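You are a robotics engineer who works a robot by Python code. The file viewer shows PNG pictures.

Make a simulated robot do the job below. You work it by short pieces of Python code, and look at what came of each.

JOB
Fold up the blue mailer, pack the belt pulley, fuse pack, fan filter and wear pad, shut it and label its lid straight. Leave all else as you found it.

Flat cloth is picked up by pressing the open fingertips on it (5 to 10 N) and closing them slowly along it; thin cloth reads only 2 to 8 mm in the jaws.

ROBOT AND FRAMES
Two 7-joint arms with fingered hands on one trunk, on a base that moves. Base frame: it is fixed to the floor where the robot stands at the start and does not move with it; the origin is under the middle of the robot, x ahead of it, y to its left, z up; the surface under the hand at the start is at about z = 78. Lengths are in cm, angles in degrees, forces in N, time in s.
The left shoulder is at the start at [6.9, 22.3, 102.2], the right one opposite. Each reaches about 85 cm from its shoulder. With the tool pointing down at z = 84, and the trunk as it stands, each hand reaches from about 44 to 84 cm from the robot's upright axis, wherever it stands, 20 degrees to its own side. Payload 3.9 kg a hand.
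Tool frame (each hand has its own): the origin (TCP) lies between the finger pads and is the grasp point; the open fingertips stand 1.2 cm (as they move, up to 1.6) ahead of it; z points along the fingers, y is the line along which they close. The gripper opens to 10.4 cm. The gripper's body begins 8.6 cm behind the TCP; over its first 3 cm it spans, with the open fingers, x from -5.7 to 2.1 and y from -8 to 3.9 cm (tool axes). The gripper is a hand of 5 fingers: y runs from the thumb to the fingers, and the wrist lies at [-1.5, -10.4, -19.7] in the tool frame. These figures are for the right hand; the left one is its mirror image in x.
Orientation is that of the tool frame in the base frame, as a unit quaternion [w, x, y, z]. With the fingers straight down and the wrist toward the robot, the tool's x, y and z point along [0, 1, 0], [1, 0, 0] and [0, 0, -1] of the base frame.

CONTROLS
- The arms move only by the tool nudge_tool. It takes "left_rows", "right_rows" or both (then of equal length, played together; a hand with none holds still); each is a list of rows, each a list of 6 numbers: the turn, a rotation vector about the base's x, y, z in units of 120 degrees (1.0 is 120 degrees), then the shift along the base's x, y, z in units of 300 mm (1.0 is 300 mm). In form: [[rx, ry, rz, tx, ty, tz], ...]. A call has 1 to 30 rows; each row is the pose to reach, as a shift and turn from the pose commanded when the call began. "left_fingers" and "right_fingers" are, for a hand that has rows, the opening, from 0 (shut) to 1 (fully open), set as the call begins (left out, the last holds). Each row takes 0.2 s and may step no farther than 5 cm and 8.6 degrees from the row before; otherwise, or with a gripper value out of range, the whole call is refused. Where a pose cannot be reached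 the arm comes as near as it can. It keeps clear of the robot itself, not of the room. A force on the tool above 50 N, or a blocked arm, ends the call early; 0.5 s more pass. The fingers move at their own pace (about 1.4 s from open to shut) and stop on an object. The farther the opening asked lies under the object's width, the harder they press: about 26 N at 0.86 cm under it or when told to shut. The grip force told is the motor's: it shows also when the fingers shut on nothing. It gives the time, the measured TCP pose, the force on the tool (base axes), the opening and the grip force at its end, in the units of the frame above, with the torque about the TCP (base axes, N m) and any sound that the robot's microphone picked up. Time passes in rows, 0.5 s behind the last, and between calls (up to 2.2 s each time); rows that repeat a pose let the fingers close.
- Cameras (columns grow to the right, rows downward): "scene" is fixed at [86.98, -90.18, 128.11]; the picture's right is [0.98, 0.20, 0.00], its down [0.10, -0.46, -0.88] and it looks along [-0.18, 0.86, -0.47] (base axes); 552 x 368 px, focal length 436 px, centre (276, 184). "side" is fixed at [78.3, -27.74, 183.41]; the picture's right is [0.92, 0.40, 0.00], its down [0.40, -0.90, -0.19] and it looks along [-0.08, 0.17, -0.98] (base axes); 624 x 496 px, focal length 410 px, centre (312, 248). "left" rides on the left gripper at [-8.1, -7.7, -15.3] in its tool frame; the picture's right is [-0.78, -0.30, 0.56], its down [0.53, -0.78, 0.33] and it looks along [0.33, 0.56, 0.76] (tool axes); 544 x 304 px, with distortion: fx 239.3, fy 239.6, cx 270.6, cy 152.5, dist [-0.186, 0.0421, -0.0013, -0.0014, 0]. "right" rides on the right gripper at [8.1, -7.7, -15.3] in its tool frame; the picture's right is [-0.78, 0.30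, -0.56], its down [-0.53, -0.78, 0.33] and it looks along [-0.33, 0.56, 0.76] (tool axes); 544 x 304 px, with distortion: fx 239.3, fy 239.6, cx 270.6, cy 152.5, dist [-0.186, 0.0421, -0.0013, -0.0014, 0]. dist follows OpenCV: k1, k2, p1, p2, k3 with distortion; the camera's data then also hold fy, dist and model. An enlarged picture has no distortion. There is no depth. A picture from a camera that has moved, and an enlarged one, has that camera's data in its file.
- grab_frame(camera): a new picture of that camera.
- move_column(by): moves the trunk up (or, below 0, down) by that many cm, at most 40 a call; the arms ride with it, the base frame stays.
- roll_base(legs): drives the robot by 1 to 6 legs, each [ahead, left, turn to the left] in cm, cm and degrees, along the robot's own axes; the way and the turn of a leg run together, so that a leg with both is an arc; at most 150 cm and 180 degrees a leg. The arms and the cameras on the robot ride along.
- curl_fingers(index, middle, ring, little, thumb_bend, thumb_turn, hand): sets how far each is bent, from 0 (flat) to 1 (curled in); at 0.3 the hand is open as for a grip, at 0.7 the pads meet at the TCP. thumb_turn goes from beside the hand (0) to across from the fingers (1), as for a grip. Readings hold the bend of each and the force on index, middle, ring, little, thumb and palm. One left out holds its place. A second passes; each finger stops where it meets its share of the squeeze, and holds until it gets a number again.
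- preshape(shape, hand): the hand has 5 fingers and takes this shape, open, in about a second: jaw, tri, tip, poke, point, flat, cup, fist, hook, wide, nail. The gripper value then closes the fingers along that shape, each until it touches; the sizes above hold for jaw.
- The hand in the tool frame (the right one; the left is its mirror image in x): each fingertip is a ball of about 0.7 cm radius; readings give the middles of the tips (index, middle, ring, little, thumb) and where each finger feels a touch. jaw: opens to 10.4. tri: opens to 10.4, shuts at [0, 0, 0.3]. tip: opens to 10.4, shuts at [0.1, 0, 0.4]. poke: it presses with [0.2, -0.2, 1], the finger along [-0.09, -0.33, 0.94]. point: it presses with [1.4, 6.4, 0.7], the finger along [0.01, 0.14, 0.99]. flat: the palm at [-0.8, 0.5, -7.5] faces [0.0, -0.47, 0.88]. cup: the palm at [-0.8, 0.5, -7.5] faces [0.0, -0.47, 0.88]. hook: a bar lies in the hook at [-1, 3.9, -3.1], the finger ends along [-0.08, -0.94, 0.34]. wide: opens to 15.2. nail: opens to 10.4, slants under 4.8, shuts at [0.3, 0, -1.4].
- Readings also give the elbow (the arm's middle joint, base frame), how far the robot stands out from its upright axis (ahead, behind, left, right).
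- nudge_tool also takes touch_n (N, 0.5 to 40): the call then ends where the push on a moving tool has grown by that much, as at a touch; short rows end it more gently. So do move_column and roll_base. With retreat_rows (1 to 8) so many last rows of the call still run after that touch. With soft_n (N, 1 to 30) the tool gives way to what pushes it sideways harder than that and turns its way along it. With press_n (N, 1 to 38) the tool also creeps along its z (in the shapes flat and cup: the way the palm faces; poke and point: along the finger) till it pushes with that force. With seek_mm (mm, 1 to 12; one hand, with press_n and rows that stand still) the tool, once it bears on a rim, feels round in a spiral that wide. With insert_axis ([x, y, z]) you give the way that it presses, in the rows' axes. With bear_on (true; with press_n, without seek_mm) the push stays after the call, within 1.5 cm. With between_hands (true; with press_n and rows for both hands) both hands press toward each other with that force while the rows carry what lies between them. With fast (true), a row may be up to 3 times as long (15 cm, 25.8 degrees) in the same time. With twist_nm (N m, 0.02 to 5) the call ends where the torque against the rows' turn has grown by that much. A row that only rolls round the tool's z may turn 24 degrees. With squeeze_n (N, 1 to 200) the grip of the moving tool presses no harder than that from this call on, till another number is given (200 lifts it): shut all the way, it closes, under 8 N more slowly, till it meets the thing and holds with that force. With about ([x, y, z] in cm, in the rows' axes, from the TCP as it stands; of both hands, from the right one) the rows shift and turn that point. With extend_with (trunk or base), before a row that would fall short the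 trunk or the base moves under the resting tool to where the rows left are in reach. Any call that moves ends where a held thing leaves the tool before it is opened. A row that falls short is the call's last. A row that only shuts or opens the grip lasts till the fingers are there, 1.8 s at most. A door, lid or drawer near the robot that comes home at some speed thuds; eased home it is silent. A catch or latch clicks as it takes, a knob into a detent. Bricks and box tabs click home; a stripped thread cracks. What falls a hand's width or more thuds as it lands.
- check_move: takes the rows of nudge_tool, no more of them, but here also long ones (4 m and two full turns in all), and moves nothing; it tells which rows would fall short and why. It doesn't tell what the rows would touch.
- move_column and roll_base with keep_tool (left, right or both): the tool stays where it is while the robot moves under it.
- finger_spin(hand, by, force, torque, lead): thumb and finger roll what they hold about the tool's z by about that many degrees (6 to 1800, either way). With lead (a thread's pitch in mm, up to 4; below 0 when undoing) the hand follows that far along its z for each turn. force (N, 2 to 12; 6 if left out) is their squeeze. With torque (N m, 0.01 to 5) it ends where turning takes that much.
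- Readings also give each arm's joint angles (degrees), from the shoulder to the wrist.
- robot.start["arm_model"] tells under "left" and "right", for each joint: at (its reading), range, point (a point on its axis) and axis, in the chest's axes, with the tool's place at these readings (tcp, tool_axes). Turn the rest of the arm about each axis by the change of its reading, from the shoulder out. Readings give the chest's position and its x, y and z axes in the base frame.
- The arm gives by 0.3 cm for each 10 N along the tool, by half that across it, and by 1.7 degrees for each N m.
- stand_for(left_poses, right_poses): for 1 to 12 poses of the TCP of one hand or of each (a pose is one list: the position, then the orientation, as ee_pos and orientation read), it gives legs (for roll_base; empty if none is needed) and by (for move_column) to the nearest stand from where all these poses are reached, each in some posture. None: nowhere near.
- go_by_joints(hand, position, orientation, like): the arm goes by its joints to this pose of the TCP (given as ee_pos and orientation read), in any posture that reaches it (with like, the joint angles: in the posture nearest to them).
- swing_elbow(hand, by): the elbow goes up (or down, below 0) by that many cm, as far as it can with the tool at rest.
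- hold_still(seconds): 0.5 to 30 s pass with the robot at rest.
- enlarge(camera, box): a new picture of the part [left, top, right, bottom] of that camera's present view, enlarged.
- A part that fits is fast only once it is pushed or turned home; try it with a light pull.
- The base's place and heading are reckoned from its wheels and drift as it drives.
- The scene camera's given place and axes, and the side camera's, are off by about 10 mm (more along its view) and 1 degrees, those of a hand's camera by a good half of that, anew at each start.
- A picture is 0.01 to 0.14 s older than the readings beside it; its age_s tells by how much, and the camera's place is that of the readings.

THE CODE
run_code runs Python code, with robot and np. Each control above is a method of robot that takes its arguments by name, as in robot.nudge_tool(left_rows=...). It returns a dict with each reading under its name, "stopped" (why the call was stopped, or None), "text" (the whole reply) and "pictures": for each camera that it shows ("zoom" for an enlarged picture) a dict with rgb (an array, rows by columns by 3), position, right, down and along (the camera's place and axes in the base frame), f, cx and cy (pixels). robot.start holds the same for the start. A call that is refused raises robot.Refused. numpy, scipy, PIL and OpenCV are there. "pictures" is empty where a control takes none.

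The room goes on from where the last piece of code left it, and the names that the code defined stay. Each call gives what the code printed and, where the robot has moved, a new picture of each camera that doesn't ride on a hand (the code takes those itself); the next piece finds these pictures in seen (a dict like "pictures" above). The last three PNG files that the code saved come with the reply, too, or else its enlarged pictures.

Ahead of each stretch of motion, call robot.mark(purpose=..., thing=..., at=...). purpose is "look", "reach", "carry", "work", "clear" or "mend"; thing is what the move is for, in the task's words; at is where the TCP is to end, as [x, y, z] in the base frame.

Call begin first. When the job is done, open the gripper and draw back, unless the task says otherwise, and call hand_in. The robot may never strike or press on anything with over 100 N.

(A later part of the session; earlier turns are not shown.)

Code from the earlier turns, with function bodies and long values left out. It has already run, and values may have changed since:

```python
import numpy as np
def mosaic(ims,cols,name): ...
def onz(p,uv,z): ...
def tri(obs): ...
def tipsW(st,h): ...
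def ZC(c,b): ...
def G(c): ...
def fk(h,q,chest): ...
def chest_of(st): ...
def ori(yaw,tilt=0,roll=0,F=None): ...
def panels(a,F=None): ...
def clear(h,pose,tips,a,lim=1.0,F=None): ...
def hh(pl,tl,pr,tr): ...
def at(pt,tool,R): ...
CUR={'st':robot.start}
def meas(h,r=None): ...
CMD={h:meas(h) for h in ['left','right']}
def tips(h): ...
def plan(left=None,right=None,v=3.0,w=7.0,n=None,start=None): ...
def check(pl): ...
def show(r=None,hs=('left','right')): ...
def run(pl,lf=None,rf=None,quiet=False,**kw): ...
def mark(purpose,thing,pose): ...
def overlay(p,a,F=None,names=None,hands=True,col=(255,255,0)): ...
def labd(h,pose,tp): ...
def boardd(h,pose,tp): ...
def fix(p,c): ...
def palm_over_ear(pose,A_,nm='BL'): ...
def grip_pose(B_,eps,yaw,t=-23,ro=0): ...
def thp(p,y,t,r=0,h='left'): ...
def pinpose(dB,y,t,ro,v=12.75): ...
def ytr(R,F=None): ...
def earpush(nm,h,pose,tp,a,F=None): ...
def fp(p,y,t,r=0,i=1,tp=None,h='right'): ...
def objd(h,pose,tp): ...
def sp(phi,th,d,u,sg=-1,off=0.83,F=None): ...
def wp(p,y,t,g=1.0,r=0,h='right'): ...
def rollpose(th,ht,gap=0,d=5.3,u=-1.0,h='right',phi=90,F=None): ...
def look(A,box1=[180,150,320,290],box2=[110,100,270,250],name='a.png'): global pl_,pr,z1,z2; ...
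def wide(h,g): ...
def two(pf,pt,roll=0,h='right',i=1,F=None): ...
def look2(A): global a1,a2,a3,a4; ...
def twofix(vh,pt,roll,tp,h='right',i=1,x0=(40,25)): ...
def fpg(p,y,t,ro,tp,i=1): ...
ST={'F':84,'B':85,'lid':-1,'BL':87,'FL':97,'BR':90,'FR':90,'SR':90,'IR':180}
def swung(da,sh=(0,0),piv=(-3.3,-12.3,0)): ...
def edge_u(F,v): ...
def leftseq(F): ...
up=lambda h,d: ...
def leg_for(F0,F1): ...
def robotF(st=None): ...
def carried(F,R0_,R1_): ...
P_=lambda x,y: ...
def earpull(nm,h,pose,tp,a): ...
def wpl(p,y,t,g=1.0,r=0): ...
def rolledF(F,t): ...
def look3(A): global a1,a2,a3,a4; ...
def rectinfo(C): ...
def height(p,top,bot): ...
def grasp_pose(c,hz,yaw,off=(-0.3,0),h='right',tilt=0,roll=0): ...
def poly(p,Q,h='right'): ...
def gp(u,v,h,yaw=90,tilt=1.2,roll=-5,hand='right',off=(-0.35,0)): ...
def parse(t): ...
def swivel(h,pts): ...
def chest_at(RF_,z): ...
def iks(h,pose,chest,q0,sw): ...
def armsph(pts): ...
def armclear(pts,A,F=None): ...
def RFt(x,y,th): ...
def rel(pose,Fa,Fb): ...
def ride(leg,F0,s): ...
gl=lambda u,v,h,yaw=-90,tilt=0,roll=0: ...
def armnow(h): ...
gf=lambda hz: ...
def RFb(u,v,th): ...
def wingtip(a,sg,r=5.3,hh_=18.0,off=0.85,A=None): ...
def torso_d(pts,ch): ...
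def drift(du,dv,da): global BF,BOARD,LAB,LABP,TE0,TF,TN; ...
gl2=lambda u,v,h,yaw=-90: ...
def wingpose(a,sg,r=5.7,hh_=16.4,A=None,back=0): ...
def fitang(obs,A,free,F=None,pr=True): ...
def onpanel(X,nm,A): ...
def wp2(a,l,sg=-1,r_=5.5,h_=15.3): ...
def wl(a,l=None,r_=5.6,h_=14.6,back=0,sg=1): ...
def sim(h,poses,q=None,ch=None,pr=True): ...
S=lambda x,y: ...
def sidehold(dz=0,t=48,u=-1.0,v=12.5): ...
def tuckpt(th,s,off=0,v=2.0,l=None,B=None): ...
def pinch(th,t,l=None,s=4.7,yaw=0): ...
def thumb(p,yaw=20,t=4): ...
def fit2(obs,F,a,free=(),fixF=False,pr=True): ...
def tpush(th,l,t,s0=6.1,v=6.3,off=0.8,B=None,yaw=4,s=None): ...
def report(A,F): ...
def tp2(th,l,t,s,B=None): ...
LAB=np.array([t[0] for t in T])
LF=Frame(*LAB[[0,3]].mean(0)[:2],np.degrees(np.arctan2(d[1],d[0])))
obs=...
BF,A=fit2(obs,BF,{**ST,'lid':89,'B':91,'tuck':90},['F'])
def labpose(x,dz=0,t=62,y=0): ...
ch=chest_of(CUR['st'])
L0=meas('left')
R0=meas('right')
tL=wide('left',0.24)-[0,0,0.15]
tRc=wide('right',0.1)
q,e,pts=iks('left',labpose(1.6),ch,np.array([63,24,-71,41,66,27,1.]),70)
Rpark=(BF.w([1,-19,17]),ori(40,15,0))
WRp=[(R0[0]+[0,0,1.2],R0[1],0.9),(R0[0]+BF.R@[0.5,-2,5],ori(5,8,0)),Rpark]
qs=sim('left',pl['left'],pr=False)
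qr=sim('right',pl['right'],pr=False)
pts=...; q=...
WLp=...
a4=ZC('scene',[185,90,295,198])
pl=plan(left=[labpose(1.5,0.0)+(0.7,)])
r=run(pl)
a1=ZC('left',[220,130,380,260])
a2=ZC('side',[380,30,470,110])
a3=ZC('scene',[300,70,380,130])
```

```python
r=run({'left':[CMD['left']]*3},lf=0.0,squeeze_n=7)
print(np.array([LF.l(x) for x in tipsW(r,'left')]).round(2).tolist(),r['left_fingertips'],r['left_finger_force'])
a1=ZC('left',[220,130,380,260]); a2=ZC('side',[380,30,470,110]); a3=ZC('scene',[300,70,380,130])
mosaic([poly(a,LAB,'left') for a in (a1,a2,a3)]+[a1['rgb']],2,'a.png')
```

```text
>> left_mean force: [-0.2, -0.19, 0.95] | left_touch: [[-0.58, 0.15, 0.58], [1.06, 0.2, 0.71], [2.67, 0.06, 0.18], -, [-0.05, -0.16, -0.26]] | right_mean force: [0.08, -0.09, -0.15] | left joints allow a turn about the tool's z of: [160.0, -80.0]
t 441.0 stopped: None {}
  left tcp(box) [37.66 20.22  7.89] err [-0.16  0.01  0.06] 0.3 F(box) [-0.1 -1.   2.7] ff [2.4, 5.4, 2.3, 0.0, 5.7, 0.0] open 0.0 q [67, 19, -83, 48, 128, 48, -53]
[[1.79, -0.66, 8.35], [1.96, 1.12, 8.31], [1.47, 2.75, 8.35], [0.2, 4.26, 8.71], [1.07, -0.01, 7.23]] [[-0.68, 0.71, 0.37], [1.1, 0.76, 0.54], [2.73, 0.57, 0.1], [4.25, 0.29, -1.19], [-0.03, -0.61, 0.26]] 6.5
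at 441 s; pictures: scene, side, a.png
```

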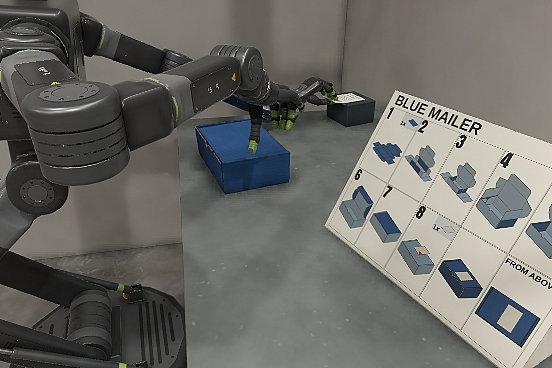

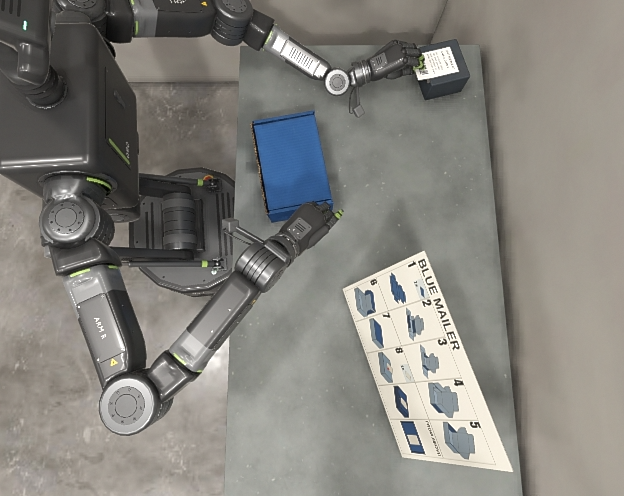

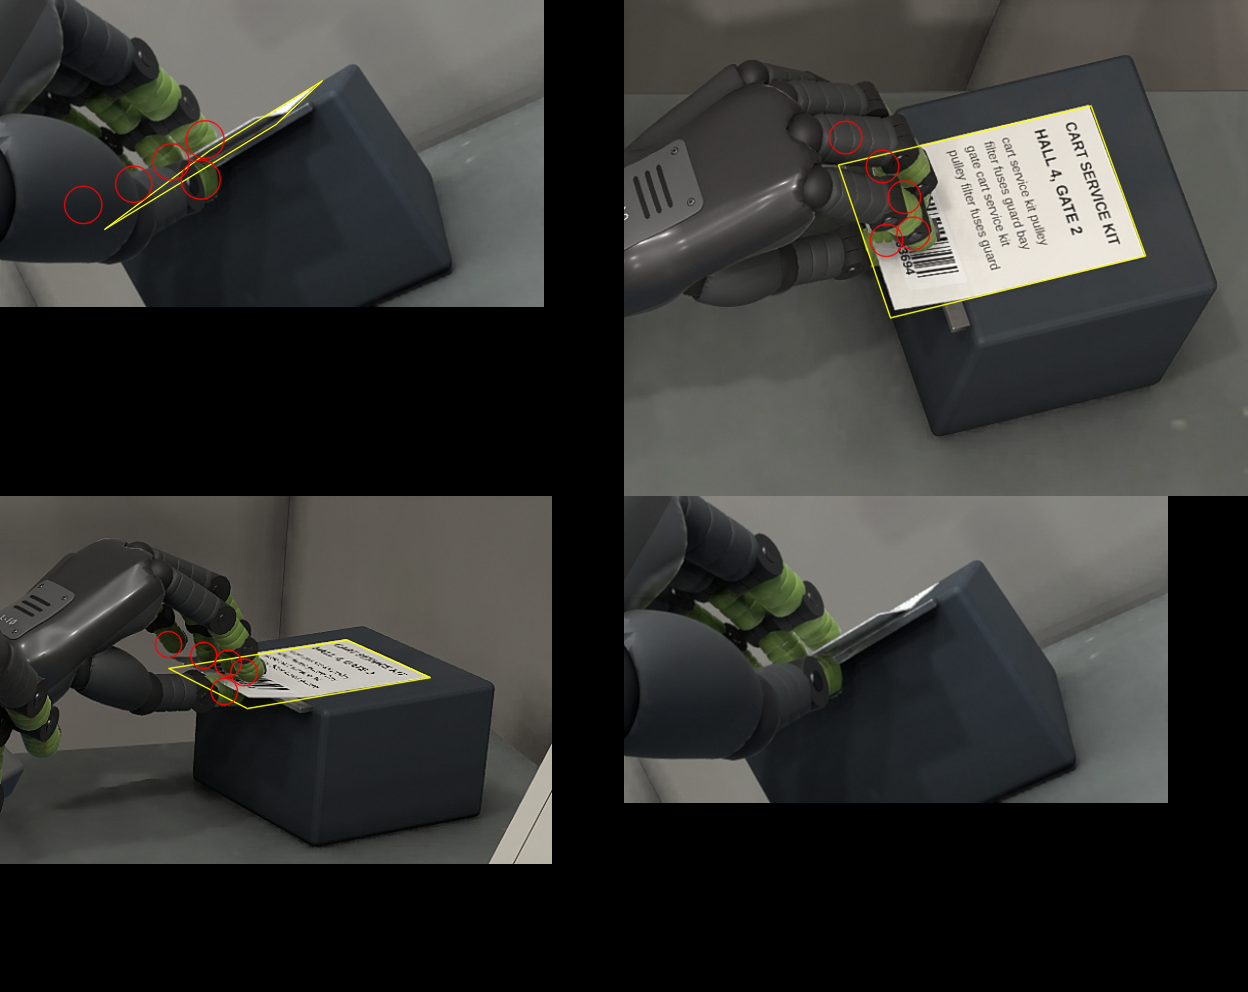

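```python
mark('carry','label',(BF.w([-4.2,-2,10.5]),))
c0=CMD['left']
P=[(c0[0]+LF.R@[dx,0,dz],c0[1]) for dx,dz in [(0.03,0.25),(0.1,0.6),(0.22,1.05),(0.35,1.5),(0.48,1.95),(0.58,2.3)]]
r=run({'left':P},touch_n=7)
print(np.array([LF.l(x) for x in tipsW(r,'left')]).round(2).tolist(),r['left_finger_force'],LF.R.T@np.array(r['left_wrist_force']))
a1=ZC('left',[220,130,380,260]); a2=ZC('side',[380,30,470,110]); a3=ZC('scene',[300,70,380,130])
mosaic([a['rgb'] for a in (a1,a2,a3)],2,'a.png')
```

```text
>> left_touch: [[-0.6, 0.25, 0.24], [1.07, 0.0, 0.39], -, -, [-0.1, -0.07, 0.29]] | left joints allow a turn about the tool's z of: [150.0, -80.0]
t 442.7 stopped: None {}
  left tcp(box) [38.38 20.11 10.27] err [-0.02 -0.14  0.14] 0.2 F(box) [-0.5 -1.  -0.1] ff [3.3, 2.5, 0.0, 0.1, 6.6, 0.0] open 0.0 q [68, 20, -82, 50, 130, 47, -56]
[[2.53, -0.6, 10.68], [2.37, 0.86, 10.52], [2.03, 2.5, 10.5], [0.91, 4.11, 11.07], [1.7, -0.19, 9.67]] 7.2 [-0.54644926 -0.97539387 -0.1       ]
at 443 s; pictures: scene, side, a.png
```

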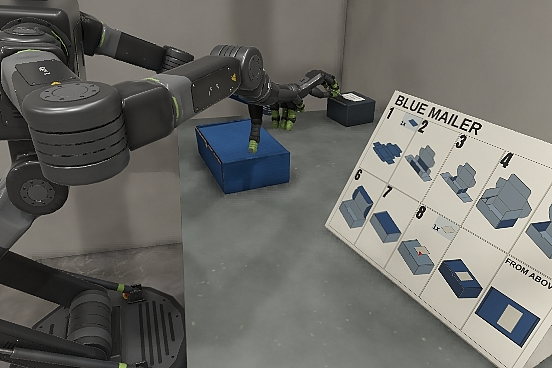

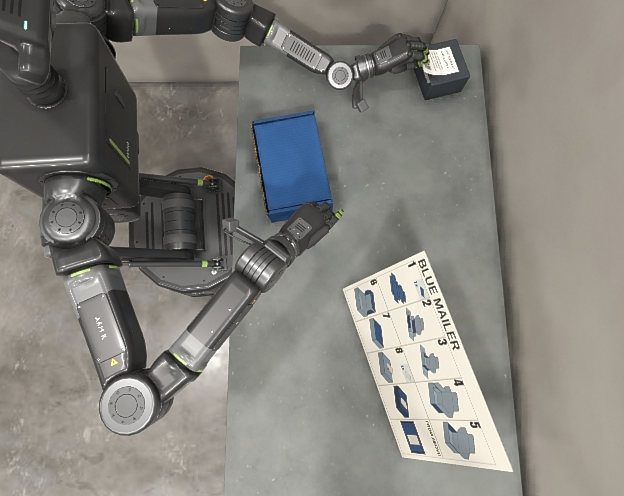

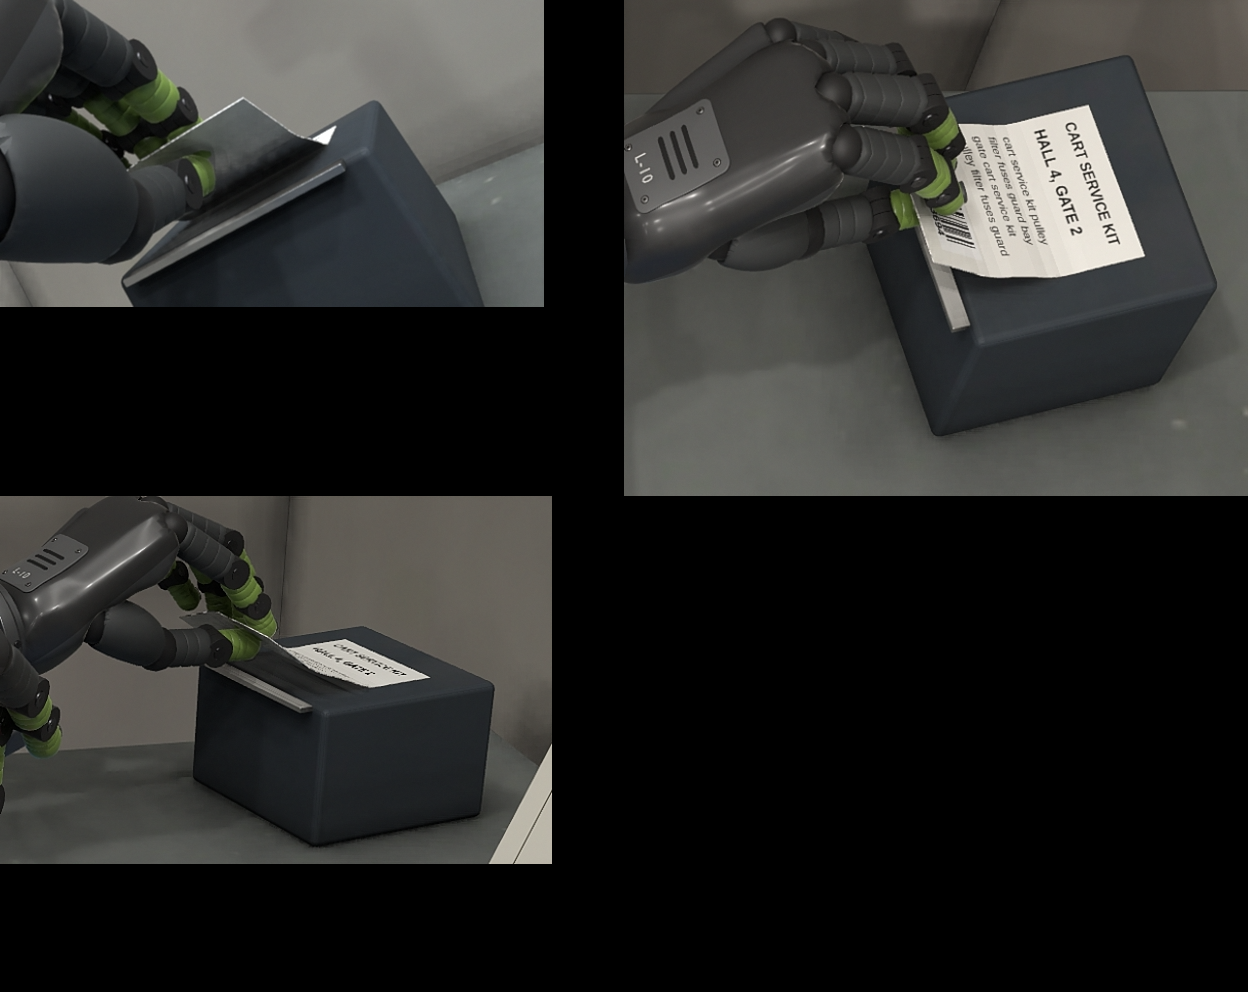

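```python
c0=CMD['left']
P=[(c0[0]+LF.R@[dx,0,dz],c0[1]) for dx,dz in [(0.08,0.4),(0.22,1.0),(0.38,1.7),(0.52,2.4),(0.62,3.1),(0.65,3.8),(0.55,4.6),(0.3,5.4),(0.0,6.0)]]
r=run({'left':P})
print(np.array([LF.l(x) for x in tipsW(r,'left')]).round(2).tolist(),r['left_finger_force'],LF.R.T@np.array(r['left_wrist_force']))
a1=ZC('left',[220,130,400,270]); a2=ZC('side',[385,15,485,105]); a3=ZC('scene',[300,45,390,125])
mosaic([a['rgb'] for a in (a1,a2,a3)],2,'a.png')
```

```text
>> left_touch: [[-0.64, 0.11, 0.38], [1.05, -0.02, 0.46], -, -, [-0.08, 0.06, 0.41]] | left joints allow a turn about the tool's z of: [150.0, -100.0]
t 444.9 stopped: None {}
  left tcp(box) [38.42 20.27 16.24] err [0.02 0.01 0.11] 0.2 F(box) [ 0.3 -0.5  0.7] ff [3.7, 2.1, 0.0, 0.0, 6.4, 0.0] open 0.0 q [73, 24, -80, 60, 140, 47, -67]
[[2.63, -0.58, 16.65], [2.6, 1.23, 16.52], [2.08, 2.65, 16.47], [0.96, 4.26, 17.04], [1.93, 0.06, 15.63]] 7.0 [ 0.25806969 -0.47265213  0.7       ]
at 445 s; pictures: scene, side, a.png
```

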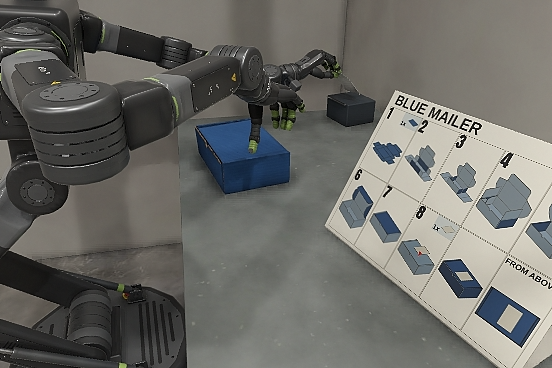

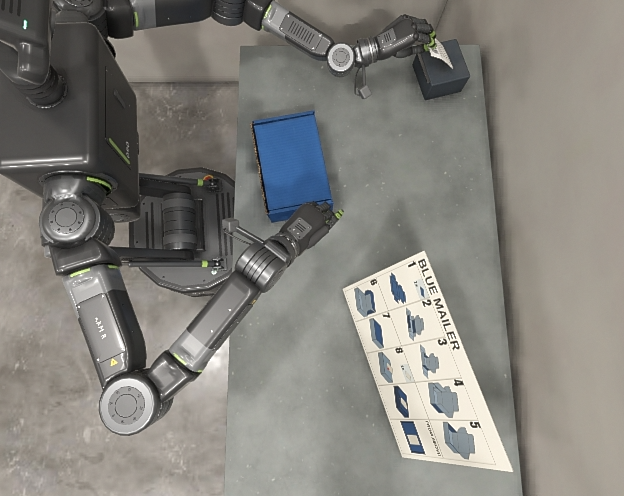

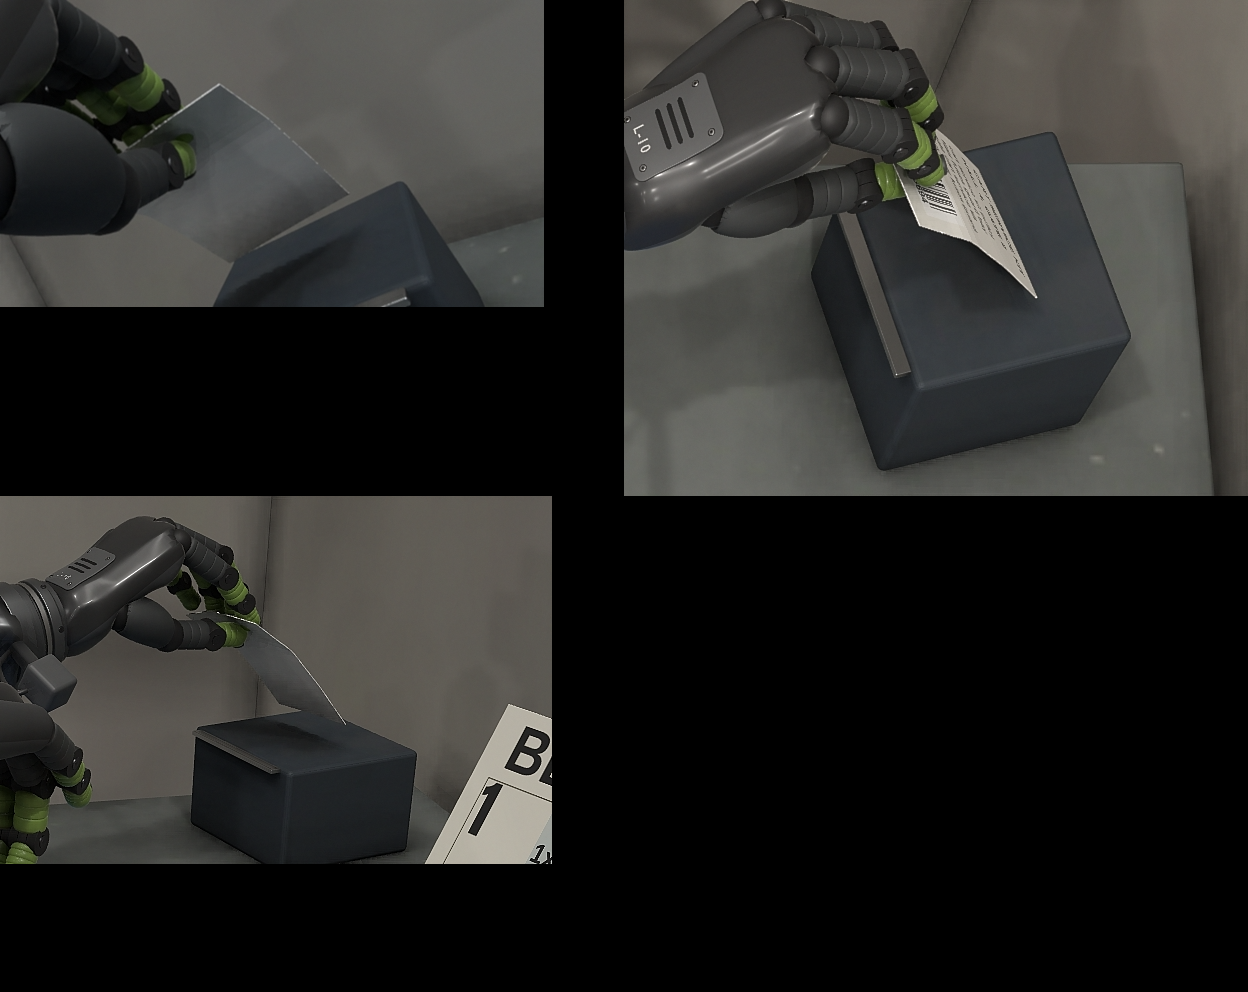

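```python
f_=lambda x,y:np.array(S(x,y),float)
NR=tri([(a1,f_(219,84)),(a2,f_(918,224)),(a3,f_(254,623))]); FR_=tri([(a1,f_(350,194)),(a2,f_(1036,297)),(a3,f_(346,724))]); FL_=tri([(a1,f_(234,263)),(a3,f_(280,703))])
for nm,t in [('NR',NR),('FR',FR_),('FL',FL_)]: print(nm,LF.l(t[0]).round(2),t[1])
NR2=tri([(a2,f_(918,224)),(a3,f_(254,623))]); FR2=tri([(a2,f_(1036,297)),(a3,f_(346,724))]); print(LF.l(NR2[0]),LF.l(FR2[0]))
print(np.linalg.norm(FR_[0]-FL_[0]),np.linalg.norm(FR_[0]-NR[0]),LF.l(onz(a3,f_(187,614),NR2[0][2])))
m=meas('left'); print(LF.l(m[0]),ytr(m[1],LF))
for t in (NR,FR_,FL_): print(((t[0]-m[0])@m[1]).round(2))
b1=ZC('scene',[322,60,362,100]); b2=ZC('side',[415,25,465,72]); b3=ZC('left',[240,150,375,258]); mosaic([np.clip((a['rgb']/255.)**0.7*255,0,255).astype(np.uint8) for a in (b1,b2,b3)],2,'a.png')
```

```text
NR [ 1.08 -3.56 17.41] [array([ 5.5, -0.3]), array([-0.5, -3.6]), array([-1. , -0.4])]
FR [ 9.34 -3.64  9.46] [array([ 3.3, -0.6]), array([ 0.8, -3.7]), array([-1.1,  0.7])]
FL [9.3  4.16 8.93] [array([-0.3, -0.5]), array([-0.1,  0.4])]
[ 1.03083039 -3.75502053 17.43580148] [ 9.181192   -3.91553822  9.60197407]
7.813633039942047 11.461687653966447 [-1.67179199  0.21789169 17.43580148]
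[1.88649916e+00 1.15214416e-02 1.62400000e+01] [ 0.1 62.  -0.1]
[-3.58  0.64 -1.26]
[-3.65 -2.5   9.76]
[ 4.15 -2.97  9.98]
at 445 s; pictures: a.png
```

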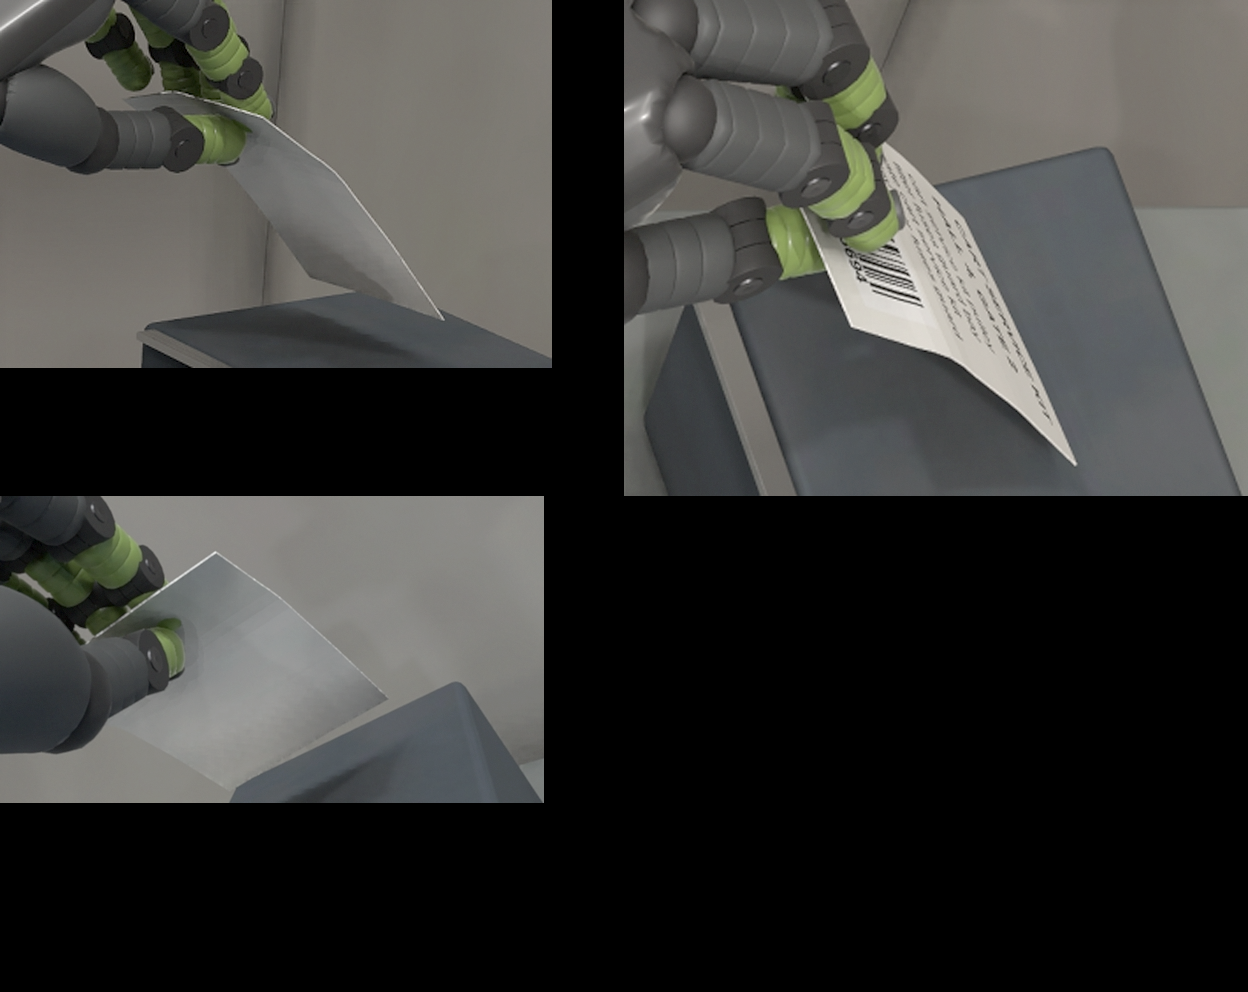

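```python
print(BF.l(robotF().o),robotF().a-BF.a)
tLp=tips('left'); tRc=wide('right',0.12)-[0,0,0.15]
def lay(u,h,t=62,v=-2.0,yaw=0,roll=0): return at(BF.w([u,v,h]),[0.15,0.05,0.35],ori(yaw,t,roll))
def rpress(u,v,h=8.95,yaw=70,t=20,roll=0): return at(BF.w([u,v,h]),(tRc[0]+tRc[1])/2,ori(yaw,t,roll))
qL=np.array(CUR['st']['left_joint angles']); qR=np.array(CUR['st']['right_joint angles'])
for st_ in [(-48,0,0),(-52,-3,0),(-54,-8,0),(-50,-8,0),(-52,-4,8)]:
    RF_=RFb(*st_); ch=chest_at(RF_,111.7); print(st_)
    for nm,h,ps,q_ in [('L hi','left',lay(-1.5,17),qL),('L lo','left',lay(-3.6,10.7),qL),('L out','left',lay(-8,11.5),qL),('R far','right',rpress(4.3,-2),qR),('R near','right',rpress(-4.5,-2,yaw=50),qR)]:
        q,e,pts=iks(h,ps,ch,q_,80); print('   ',nm,'e',round(e,1),'d',round(np.linalg.norm(pts[5]-pts[1])),q.round().astype(int).tolist(),'torso',round(torso_d(pts,ch),1),'elbow',BF.l(pts[3]).round(0))
for yaw in (50,70,85): print(yaw,[hh(lay(-3.6,10.7),tLp,rpress(u,-2,yaw=yaw),tRc) for u in (4.3,1.5)],np.array([BF.l(rpress(4.3,-2,yaw=yaw)[0]+rpress(4.3,-2,yaw=yaw)[1]@x) for x in tRc]).round(1).tolist())
print(clear('left',lay(-3.6,10.7),tLp,ST,3))
```

```text
[-42.78644262   6.03877863   0.        ] -4.448061876570666
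(-48, 0, 0)
    L hi e 0.0 d 35 [72, 13, -104, 121, 142, 112, -89] torso 9.3 elbow [-15.  28.  20.]
    L lo e 0.0 d 37 [67, 12, -112, 116, 137, 114, -83] torso 8.3 elbow [-16.  27.  17.]
    L out e 0.0 d 34 [57, 12, -108, 121, 126, 115, -94] torso 3.9 elbow [-19.  27.  13.]
    R far e 0.0 d 45 [74, 42, -78, 97, 98, -36, -28] torso 27.5 elbow [-20. -43.  24.]
    R near e 0.0 d 31 [68, 49, -80, 129, 36, -44, 41] torso 17.7 elbow [-24. -46.  23.]
(-52, -3, 0)
    L hi e 0.0 d 35 [71, 21, -100, 120, 143, 102, -88] torso 13.3 elbow [-20.  29.  20.]
    L lo e 0.0 d 37 [65, 20, -107, 115, 136, 104, -82] torso 12.1 elbow [-21.  29.  17.]
    L out e 0.0 d 34 [66, 18, -112, 121, 134, 113, -84] torso 7.6 elbow [-21.  27.  18.]
    R far e 0.0 d 49 [77, 34, -80, 86, 102, -37, -33] torso 27.5 elbow [-21. -42.  25.]
    R near e 0.0 d 35 [72, 42, -82, 119, 39, -42, 41] torso 20.9 elbow [-24. -46.  24.]
(-54, -8, 0)
    L hi e 0.0 d 34 [68, 31, -95, 122, 141, 93, -87] torso 15.2 elbow [-24.  30.  20.]
    L lo e 0.0 d 36 [63, 30, -102, 118, 133, 95, -81] torso 14.0 elbow [-26.  29.  17.]
    L out e 0.0 d 33 [64, 29, -107, 125, 131, 104, -83] torso 9.5 elbow [-25.  29.  17.]
    R far e 0.0 d 52 [79, 25, -82, 78, 102, -36, -32] torso 26.7 elbow [-21. -42.  25.]
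    R near e 0.0 d 39 [76, 32, -85, 112, 37, -43, 44] torso 21.9 elbow [-23. -46.  24.]
(-50, -8, 0)
    L hi e 0.0 d 31 [68, 31, -100, 128, 139, 101, -88] torso 11.3 elbow [-20.  29.  20.]
    L lo e 0.0 d 34 [63, 29, -107, 123, 131, 103, -82] torso 10.2 elbow [-22.  29.  17.]
    L out e 0.0 d 31 [64, 27, -114, 129, 128, 113, -85] torso 5.8 elbow [-21.  27.  17.]
    R far e 0.0 d 48 [78, 29, -82, 89, 91, -34, -20] torso 26.3 elbow [-18. -45.  25.]
    R near e 0.0 d 35 [75, 34, -86, 120, 31, -48, 51] torso 19.2 elbow [-20. -47.  24.]
(-52, -4, 8)
    L hi e 0.0 d 37 [72, 16, -100, 115, 144, 96, -86] torso 13.4 elbow [-23.  29.  20.]
    L lo e 0.0 d 39 [66, 15, -107, 111, 137, 98, -81] torso 12.3 elbow [-25.  29.  17.]
    L out e 0.0 d 36 [67, 14, -111, 119, 135, 106, -83] torso 7.9 elbow [-24.  28.  18.]
    R far e 0.0 d 46 [73, 44, -76, 94, 95, -35, -25] torso 28.5 elbow [-19. -44.  25.]
    R near e 0.0 d 33 [68, 50, -78, 125, 33, -46, 46] torso 19.6 elbow [-22. -46.  23.]
50 [(3.2, 'index3', 'thumb1'), (1.9, 'index3', 'thumb2')] [[3.6, -1.5, 9.0], [5.0, -2.5, 8.9], [6.2, -3.6, 9.3], [7.1, -4.8, 10.7], [2.1, -4.3, 7.9]]
70 [(5.2, 'index3', 'thumb2'), (2.5, 'middle3', 'index2')] [[3.5, -1.7, 9.0], [5.1, -2.3, 8.9], [6.6, -2.9, 9.3], [7.9, -3.7, 10.7], [3.0, -4.9, 7.9]]
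85 [(5.2, 'middle3', 'index2'), (2.4, 'middle3', 'index2')] [[3.5, -1.9, 9.0], [5.1, -2.1, 8.9], [6.8, -2.3, 9.3], [8.3, -2.7, 10.7], [3.8, -5.1, 7.9]]
{'F': ('thumb2', 1.29), 'lid': ('thumb2', 0.86), 'tuck': ('thumb2', 1.18)}
at 445 s; pictures: none, as the robot has not moved
```

```python
from PIL import Image
ps=G('side'); pc=G('scene'); pl_=G('left')
Image.fromarray(ps['rgb']).resize((1248,992),Image.LANCZOS).save('a.png')
Image.fromarray(pc['rgb']).resize((1104,736),Image.LANCZOS).save('b.png')
Image.fromarray(pl_['rgb']).resize((1088,608),Image.LANCZOS).save('c.png')
show()
```

```text
t 444.9 stopped: None {'heard': 'click, click'}
  left tcp(box) [38.42 20.27 16.24] err [0.02 0.01 0.11] 0.2 F(box) [ 0.3 -0.5  0.7] ff [3.7, 2.1, 0.0, 0.0, 6.4, 0.0] open 0.0 q [73, 24, -80, 60, 140, 47, -67]
  right tcp(box) [  1.06 -19.07  16.76] err [-0.02  0.01 -0.01] 0.0 F(box) [0.2 0.4 0.4] ff [0.1, 0.0, 0.0, 0.1, 0.0, 0.0] open 9.76 q [87, 76, -82, 122, 87, -40, 2]
at 445 s; pictures: a.png, b.png, c.png
```

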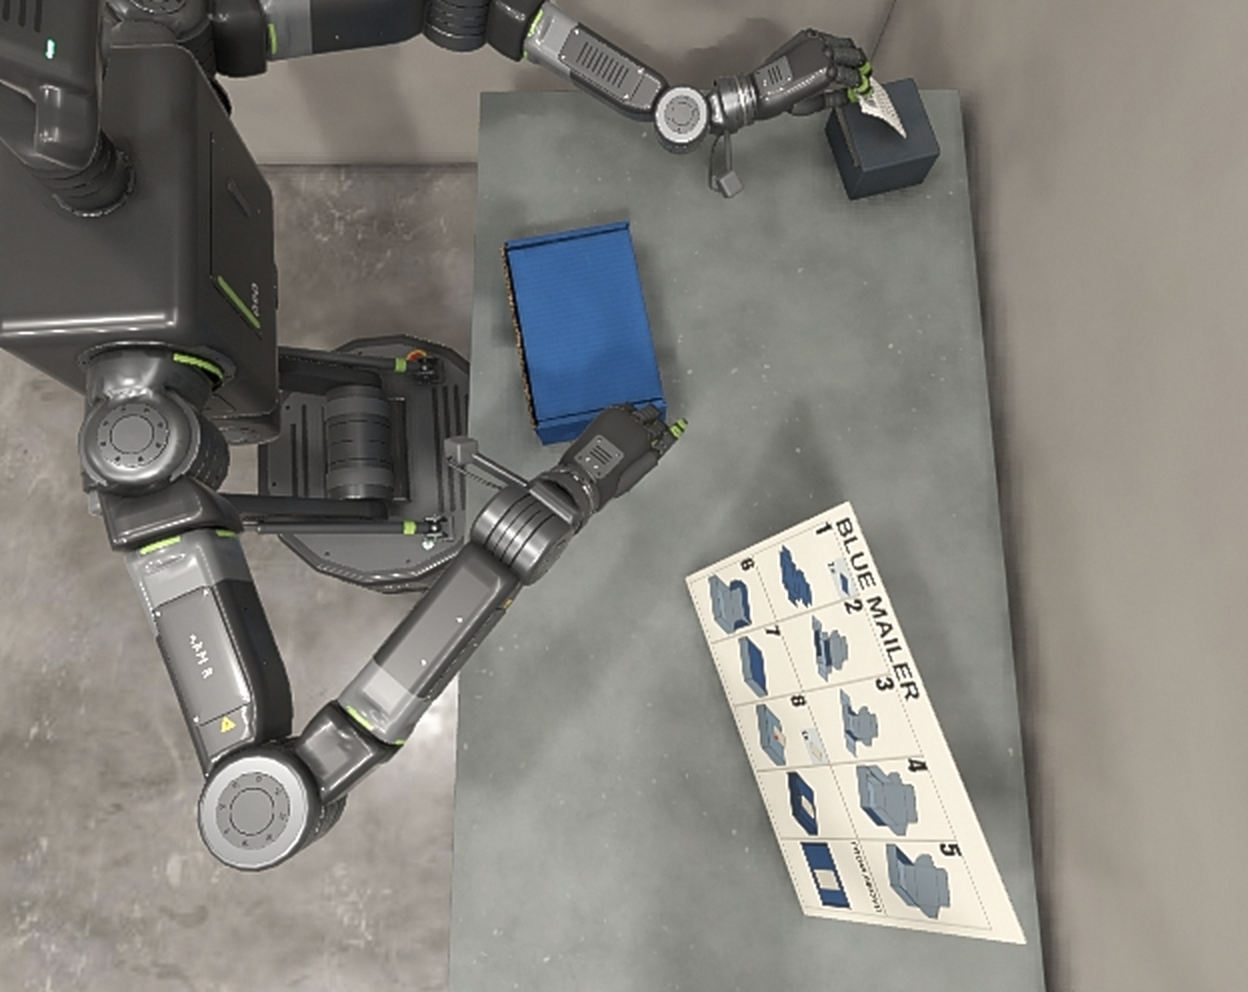

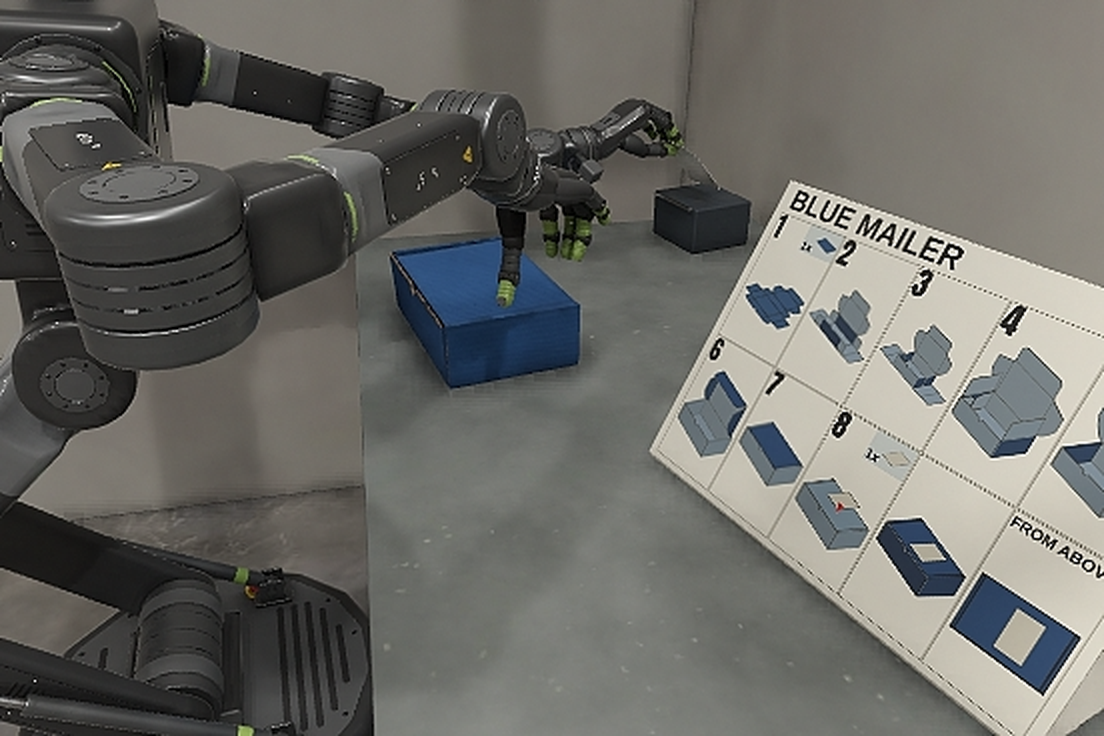

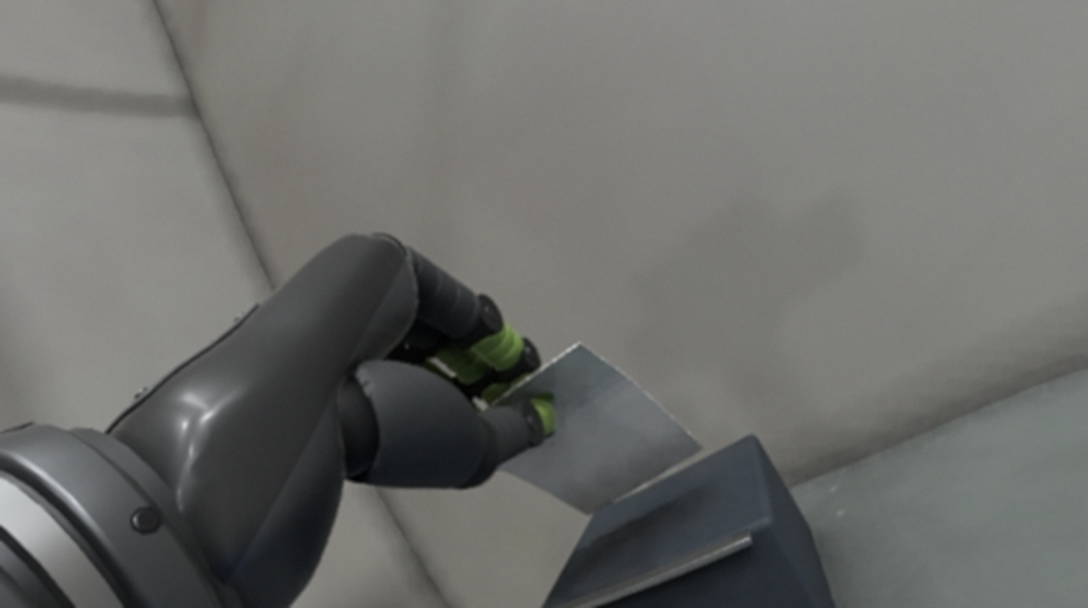

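```python
F0=robotF(); st=CUR['st']; tR=tips('right'); tL=tips('left')
print('tips L',tL.round(2).tolist()); print('tips R',tR.round(2).tolist())
LT=np.array([[-3.58,0.64,-1.26],[-3.65,-2.5,9.76],[4.15,-2.97,9.98],[4.05,0.2,-1.1]])
for cand in [(-54,-8,0),(-52,-4,8),(-52,-6,4),(-51,-8,0)]:
    F1=RFb(*cand); leg,p1,t=leg_for(F0,F1); print('==',cand,'leg',leg.round(1))
    mn=[]
    for s in np.linspace(0,1,6):
        Fs=ride(leg,F0,s); o={}
        for h,tp in (('left',tL),('right',tR)):
            ps_=rel(meas(h),F0,Fs); pts=np.array([Fs.w(F0.l(p)) for p in armnow(h)])
            o[h]=(BF.l(ps_[0]).round(1).tolist(),clear(h,ps_,tp,ST,lim=4),armclear(pts,ST))
        mn.append(o)
    for o in mn[1:]: print('  ',o)
    ch=rel((chest_of(st)[0],chest_of(st)[1]),F0,F1)
    pL=rel(meas('left'),F0,F1); pR=rel(meas('right'),F0,F1)
    path=plan(left=[lay(-1.6,17.0,roll=4),lay(-3.6,10.8,roll=4),lay(-9,13,roll=4)],start={'left':pL})['left']
    sim('left',path[::3]+[path[-1]],ch=ch)
    path=plan(right=[rpress(4.3,-2,h=12,yaw=70,t=5),rpress(4.3,-2,yaw=70,t=5),rpress(-5,-2,yaw=70,t=5)],start={'right':pR})['right']
    sim('right',path[::4]+[path[-1]],ch=ch)
```

```text
tips L [[-0.59, 0.71, 0.46], [1.22, 0.58, 0.5], [2.64, 0.3, 0.06], [4.25, 0.29, -1.19], [0.05, -0.52, 0.33]]
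tips R [[0.59, 2.98, 0.56], [-1.25, 3.06, 0.59], [-2.77, 2.37, 0.06], [-4.29, 6.15, -2.31], [-0.01, -8.15, -1.1]]
== (-54, -8, 0) leg [-10.7 -14.5   4.4]
   {'left': ([35.9, 18.8, 16.2], {}, (5.8, 'SL')), 'right': ([-0.9, -21.1, 16.8], {}, (26.5, 'SR'))}
   {'left': ([33.3, 17.3, 16.2], {'B': ('wrist', 3.71), 'BL': ('wrist', 3.91), 'lid': ('wrist', 4.0), 'SL': ('wrist', 3.44), 'IL': ('wrist', 3.84)}, (4.1, 'SL')), 'right': ([-2.8, -23.2, 16.8], {}, (28.1, 'SR'))}
   {'left': ([30.8, 15.7, 16.2], {'B': ('wrist', 2.55), 'BL': ('wrist', 2.77), 'lid': ('wrist', 2.68), 'WL': ('wrist', 2.8), 'SL': ('wrist', 2.39), 'IL': ('wrist', 2.59)}, (3.1, 'SL')), 'right': ([-4.7, -25.3, 16.8], {}, (29.9, 'SR'))}
   {'left': ([28.3, 14.1, 16.2], {'B': ('wrist', 2.41), 'BL': ('wrist', 2.6), 'lid': ('wrist', 2.16), 'WL': ('wrist', 2.29), 'SL': ('wrist', 2.16), 'IL': ('wrist', 2.19)}, (2.9, 'IL')), 'right': ([-6.5, -27.5, 16.8], {}, (31.8, 'SR'))}
   {'left': ([25.9, 12.5, 16.2], {'B': ('wrist', 3.22), 'BL': ('wrist', 2.91), 'lid': ('wrist', 2.08), 'WL': ('wrist', 2.23), 'SL': ('wrist', 2.34), 'IL': ('wrist', 2.23)}, (2.8, 'lid')), 'right': ([-8.3, -29.6, 16.8], {}, (33.9, 'SR'))}
    [24.5 11.6 16.3] [72, 25, -80, 64, 141, 49, -69] e 0.0 sw 80 d 56 torso 27
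    [13.8  5.1 16.8] [68, 32, -82, 93, 144, 66, -81] e 0.0 sw 79 d 46 torso 25
    [ 5.5  0.6 17.1] [65, 32, -85, 109, 142, 78, -89] e 0.0 sw 76 d 40 torso 21
    [-0.3 -1.8 17.1] [62, 31, -87, 119, 139, 86, -94] e 0.0 sw 73 d 36 torso 17
    [-3.5 -2.2 11.4] [56, 30, -93, 117, 130, 89, -90] e 0.0 sw 72 d 36 torso 15
    [-9.3 -2.2 13.1] [53, 31, -95, 127, 126, 97, -97] e 0.0 sw 68 d 32 torso 8
    [-9.3 -2.2 13.1] [53, 31, -95, 127, 126, 97, -97] e 0.0 sw 68 d 32 torso 8
    [ -7.7 -28.1  16.8] [88, 73, -82, 120, 87, -42, 2] e 0.0 sw 87 d 35 torso 27
    [ -1.  -13.4  16.1] [91, 41, -84, 98, 90, -49, -4] e 0.0 sw 85 d 44 torso 27
    [ 2.8 -5.1 14.3] [90, 22, -83, 77, 96, -53, -17] e 0.0 sw 83 d 52 torso 27
    [ 3.5 -3.5  9.3] [85, 18, -84, 71, 95, -50, -23] e 0.0 sw 82 d 54 torso 26
    [-5.8 -3.5  9.3] [85, 27, -86, 97, 81, -48, 0] e 0.0 sw 84 d 45 torso 25
    [-5.8 -3.5  9.3] [85, 27, -86, 97, 81, -48, 0] e 0.0 sw 84 d 45 torso 25
== (-52, -4, 8) leg [-9.5 -9.8 12.4]
   {'left': ([35.7, 21.9, 16.2], {}, (7.2, 'SL')), 'right': ([0.1, -19.0, 16.8], {}, (25.3, 'SR'))}
   {'left': ([32.9, 23.5, 16.2], {}, (6.9, 'SL')), 'right': ([-0.9, -18.9, 16.8], {}, (25.6, 'SR'))}
   {'left': ([30.1, 24.9, 16.2], {}, (7.0, 'SL')), 'right': ([-1.8, -18.9, 16.8], {}, (25.8, 'SR'))}
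   {'left': ([27.2, 26.2, 16.2], {}, (7.2, 'SL')), 'right': ([-2.8, -19.0, 16.8], {}, (26.1, 'SR'))}
   {'left': ([24.2, 27.4, 16.2], {}, (7.4, 'SL')), 'right': ([-3.8, -19.1, 16.8], {}, (26.5, 'SR'))}
    [23.3 26.1 16.3] [72, 25, -80, 63, 140, 49, -69] e 0.0 sw 80 d 56 torso 27
    [15.2 15.5 16.7] [69, 27, -83, 88, 144, 63, -80] e 0.0 sw 78 d 48 torso 25
    [ 8.4  7.3 17. ] [66, 25, -85, 102, 143, 73, -88] e 0.0 sw 75 d 43 torso 22
    [ 3.   1.6 17.1] [64, 20, -88, 109, 141, 81, -93] e 0.0 sw 72 d 40 torso 18
    [-0.9 -1.6 17.1] [62, 17, -90, 114, 139, 87, -97] e 0.0 sw 69 d 38 torso 15
    [-3.5 -2.2 11.3] [57, 16, -96, 110, 131, 88, -92] e 0.0 sw 67 d 39 torso 13
    [-9.3 -2.2 13.1] [54, 16, -98, 121, 127, 96, -99] e 0.0 sw 63 d 35 torso 7
    [-9.3 -2.2 13.1] [54, 16, -98, 121, 127, 96, -99] e 0.0 sw 63 d 35 torso 7
    [ -3.1 -17.6  16.7] [88, 72, -82, 120, 87, -42, 1] e 0.0 sw 87 d 35 torso 27
    [ 2.7 -5.1 14.6] [90, 43, -83, 95, 93, -51, -11] e 0.0 sw 85 d 46 torso 28
    [ 2.6 -3.5  9.3] [85, 39, -86, 92, 91, -47, -13] e 0.0 sw 86 d 47 torso 28
    [-5.8 -3.5  9.3] [84, 46, -86, 112, 77, -47, 6] e 0.0 sw 86 d 39 torso 25
== (-52, -6, 4) leg [ -9.2 -12.1   8.4]
   {'left': ([36.0, 20.4, 16.2], {}, (6.6, 'SL')), 'right': ([-0.2, -20.1, 16.8], {}, (25.9, 'SR'))}
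   {'left': ([33.5, 20.4, 16.2], {}, (5.4, 'SL')), 'right': ([-1.4, -21.1, 16.8], {}, (26.8, 'SR'))}
   {'left': ([31.1, 20.3, 16.2], {'SL': ('wrist', 3.92)}, (4.6, 'SL')), 'right': ([-2.6, -22.2, 16.8], {}, (27.7, 'SR'))}
   {'left': ([28.7, 20.2, 16.2], {'B': ('wrist', 3.83), 'BL': ('wrist', 3.97), 'SL': ('wrist', 3.48), 'IL': ('wrist', 3.82)}, (4.2, 'SL')), 'right': ([-3.8, -23.3, 16.8], {}, (28.7, 'SR'))}
   {'left': ([26.2, 20.0, 16.2], {'BL': ('wrist', 3.74), 'lid': ('wrist', 3.58), 'WL': ('wrist', 3.65), 'SL': ('wrist', 3.08), 'IL': ('wrist', 3.38)}, (3.8, 'SL')), 'right': ([-4.9, -24.4, 16.8], {}, (29.8, 'SR'))}
    [25.1 18.9 16.3] [72, 25, -80, 63, 140, 49, -69] e 0.0 sw 80 d 56 torso 27
    [15.8 10.3 16.8] [68, 30, -82, 90, 144, 64, -81] e 0.0 sw 78 d 47 torso 25
    [ 8.1  3.8 17. ] [66, 28, -85, 105, 143, 75, -88] e 0.0 sw 75 d 41 torso 21
    [ 2.2 -0.3 17.1] [63, 25, -88, 114, 140, 84, -94] e 0.0 sw 72 d 38 torso 18
    [-1.9 -2.1 17.1] [61, 23, -90, 120, 137, 90, -98] e 0.0 sw 70 d 35 torso 14
    [-5.2 -2.2 11.1] [55, 23, -96, 117, 128, 92, -93] e 0.0 sw 68 d 36 torso 11
    [-9.3 -2.2 13.1] [53, 23, -98, 125, 125, 98, -99] e 0.0 sw 64 d 33 torso 7
    [ -4.3 -22.8  16.8] [88, 72, -82, 120, 87, -42, 2] e 0.0 sw 87 d 35 torso 27
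    [ 1.5 -8.5 15.6] [91, 41, -84, 97, 91, -50, -6] e 0.0 sw 85 d 45 torso 28
    [ 3.5 -3.5 12.2] [88, 30, -84, 85, 94, -51, -15] e 0.0 sw 85 d 49 torso 27
    [-4.2 -3.5  9.3] [85, 36, -87, 103, 80, -47, 2] e 0.0 sw 86 d 42 torso 25
    [-5.8 -3.5  9.3] [85, 37, -87, 107, 77, -47, 6] e 0.0 sw 86 d 41 torso 25
== (-51, -8, 0) leg [ -7.7 -14.4   4.4]
   {'left': ([36.5, 18.8, 16.2], {}, (6.1, 'SL')), 'right': ([-0.3, -21.1, 16.8], {}, (26.4, 'SR'))}
   {'left': ([34.5, 17.2, 16.2], {'SL': ('wrist', 3.85)}, (4.4, 'SL')), 'right': ([-1.6, -23.2, 16.8], {}, (28.0, 'SR'))}
   {'left': ([32.6, 15.7, 16.2], {'B': ('wrist', 2.83), 'BL': ('wrist', 3.06), 'lid': ('wrist', 2.97), 'WL': ('wrist', 3.15), 'SL': ('wrist', 2.64), 'IL': ('wrist', 2.91)}, (3.3, 'SL')), 'right': ([-2.9, -25.3, 16.8], {}, (29.6, 'SR'))}
   {'left': ([30.7, 14.1, 16.2], {'B': ('wrist', 2.23), 'BL': ('wrist', 2.48), 'lid': ('wrist', 2.18), 'WL': ('wrist', 2.32), 'SL': ('wrist', 2.16), 'IL': ('wrist', 2.21)}, (2.9, 'B')), 'right': ([-4.1, -27.5, 16.8], {}, (31.4, 'SR'))}
   {'left': ([28.9, 12.5, 16.2], {'B': ('wrist', 2.3), 'BL': ('wrist', 2.66), 'lid': ('wrist', 2.08), 'WL': ('wrist', 2.23), 'SL': ('wrist', 2.34), 'IL': ('wrist', 2.23)}, (2.8, 'lid')), 'right': ([-5.3, -29.6, 16.8], {}, (33.2, 'SR'))}
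    [27.5 11.7 16.3] [72, 25, -80, 64, 141, 49, -69] e 0.0 sw 80 d 56 torso 27
    [16.4  5.6 16.8] [68, 33, -82, 94, 144, 67, -81] e 0.0 sw 79 d 46 torso 25
    [ 7.7  1.2 17. ] [64, 34, -85, 111, 142, 79, -89] e 0.0 sw 76 d 39 torso 20
    [ 1.3 -1.4 17.1] [61, 32, -88, 121, 138, 88, -95] e 0.0 sw 73 d 34 torso 16
    [-2.7 -2.2 15.1] [57, 31, -91, 125, 132, 93, -96] e 0.0 sw 71 d 33 torso 12
    [-8.2 -2.2 12.3] [51, 30, -97, 128, 123, 99, -97] e 0.0 sw 66 d 31 torso 7
    [-9.3 -2.2 13.1] [50, 30, -97, 131, 121, 100, -99] e 0.0 sw 64 d 30 torso 6
    [ -4.8 -28.   16.8] [88, 73, -82, 121, 86, -42, 3] e 0.0 sw 87 d 35 torso 27
    [  0.5 -12.5  16. ] [92, 41, -84, 101, 88, -49, -1] e 0.0 sw 86 d 43 torso 27
    [ 3.2 -4.4 13.9] [90, 24, -84, 84, 93, -51, -12] e 0.0 sw 84 d 50 torso 26
    [ 2.5 -3.5  9.3] [86, 23, -87, 83, 90, -48, -13] e 0.0 sw 85 d 50 torso 26
    [-5.8 -3.5  9.3] [85, 29, -88, 104, 76, -48, 7] e 0.0 sw 85 d 42 torso 24
at 445 s; pictures: none, as the robot has not moved
```

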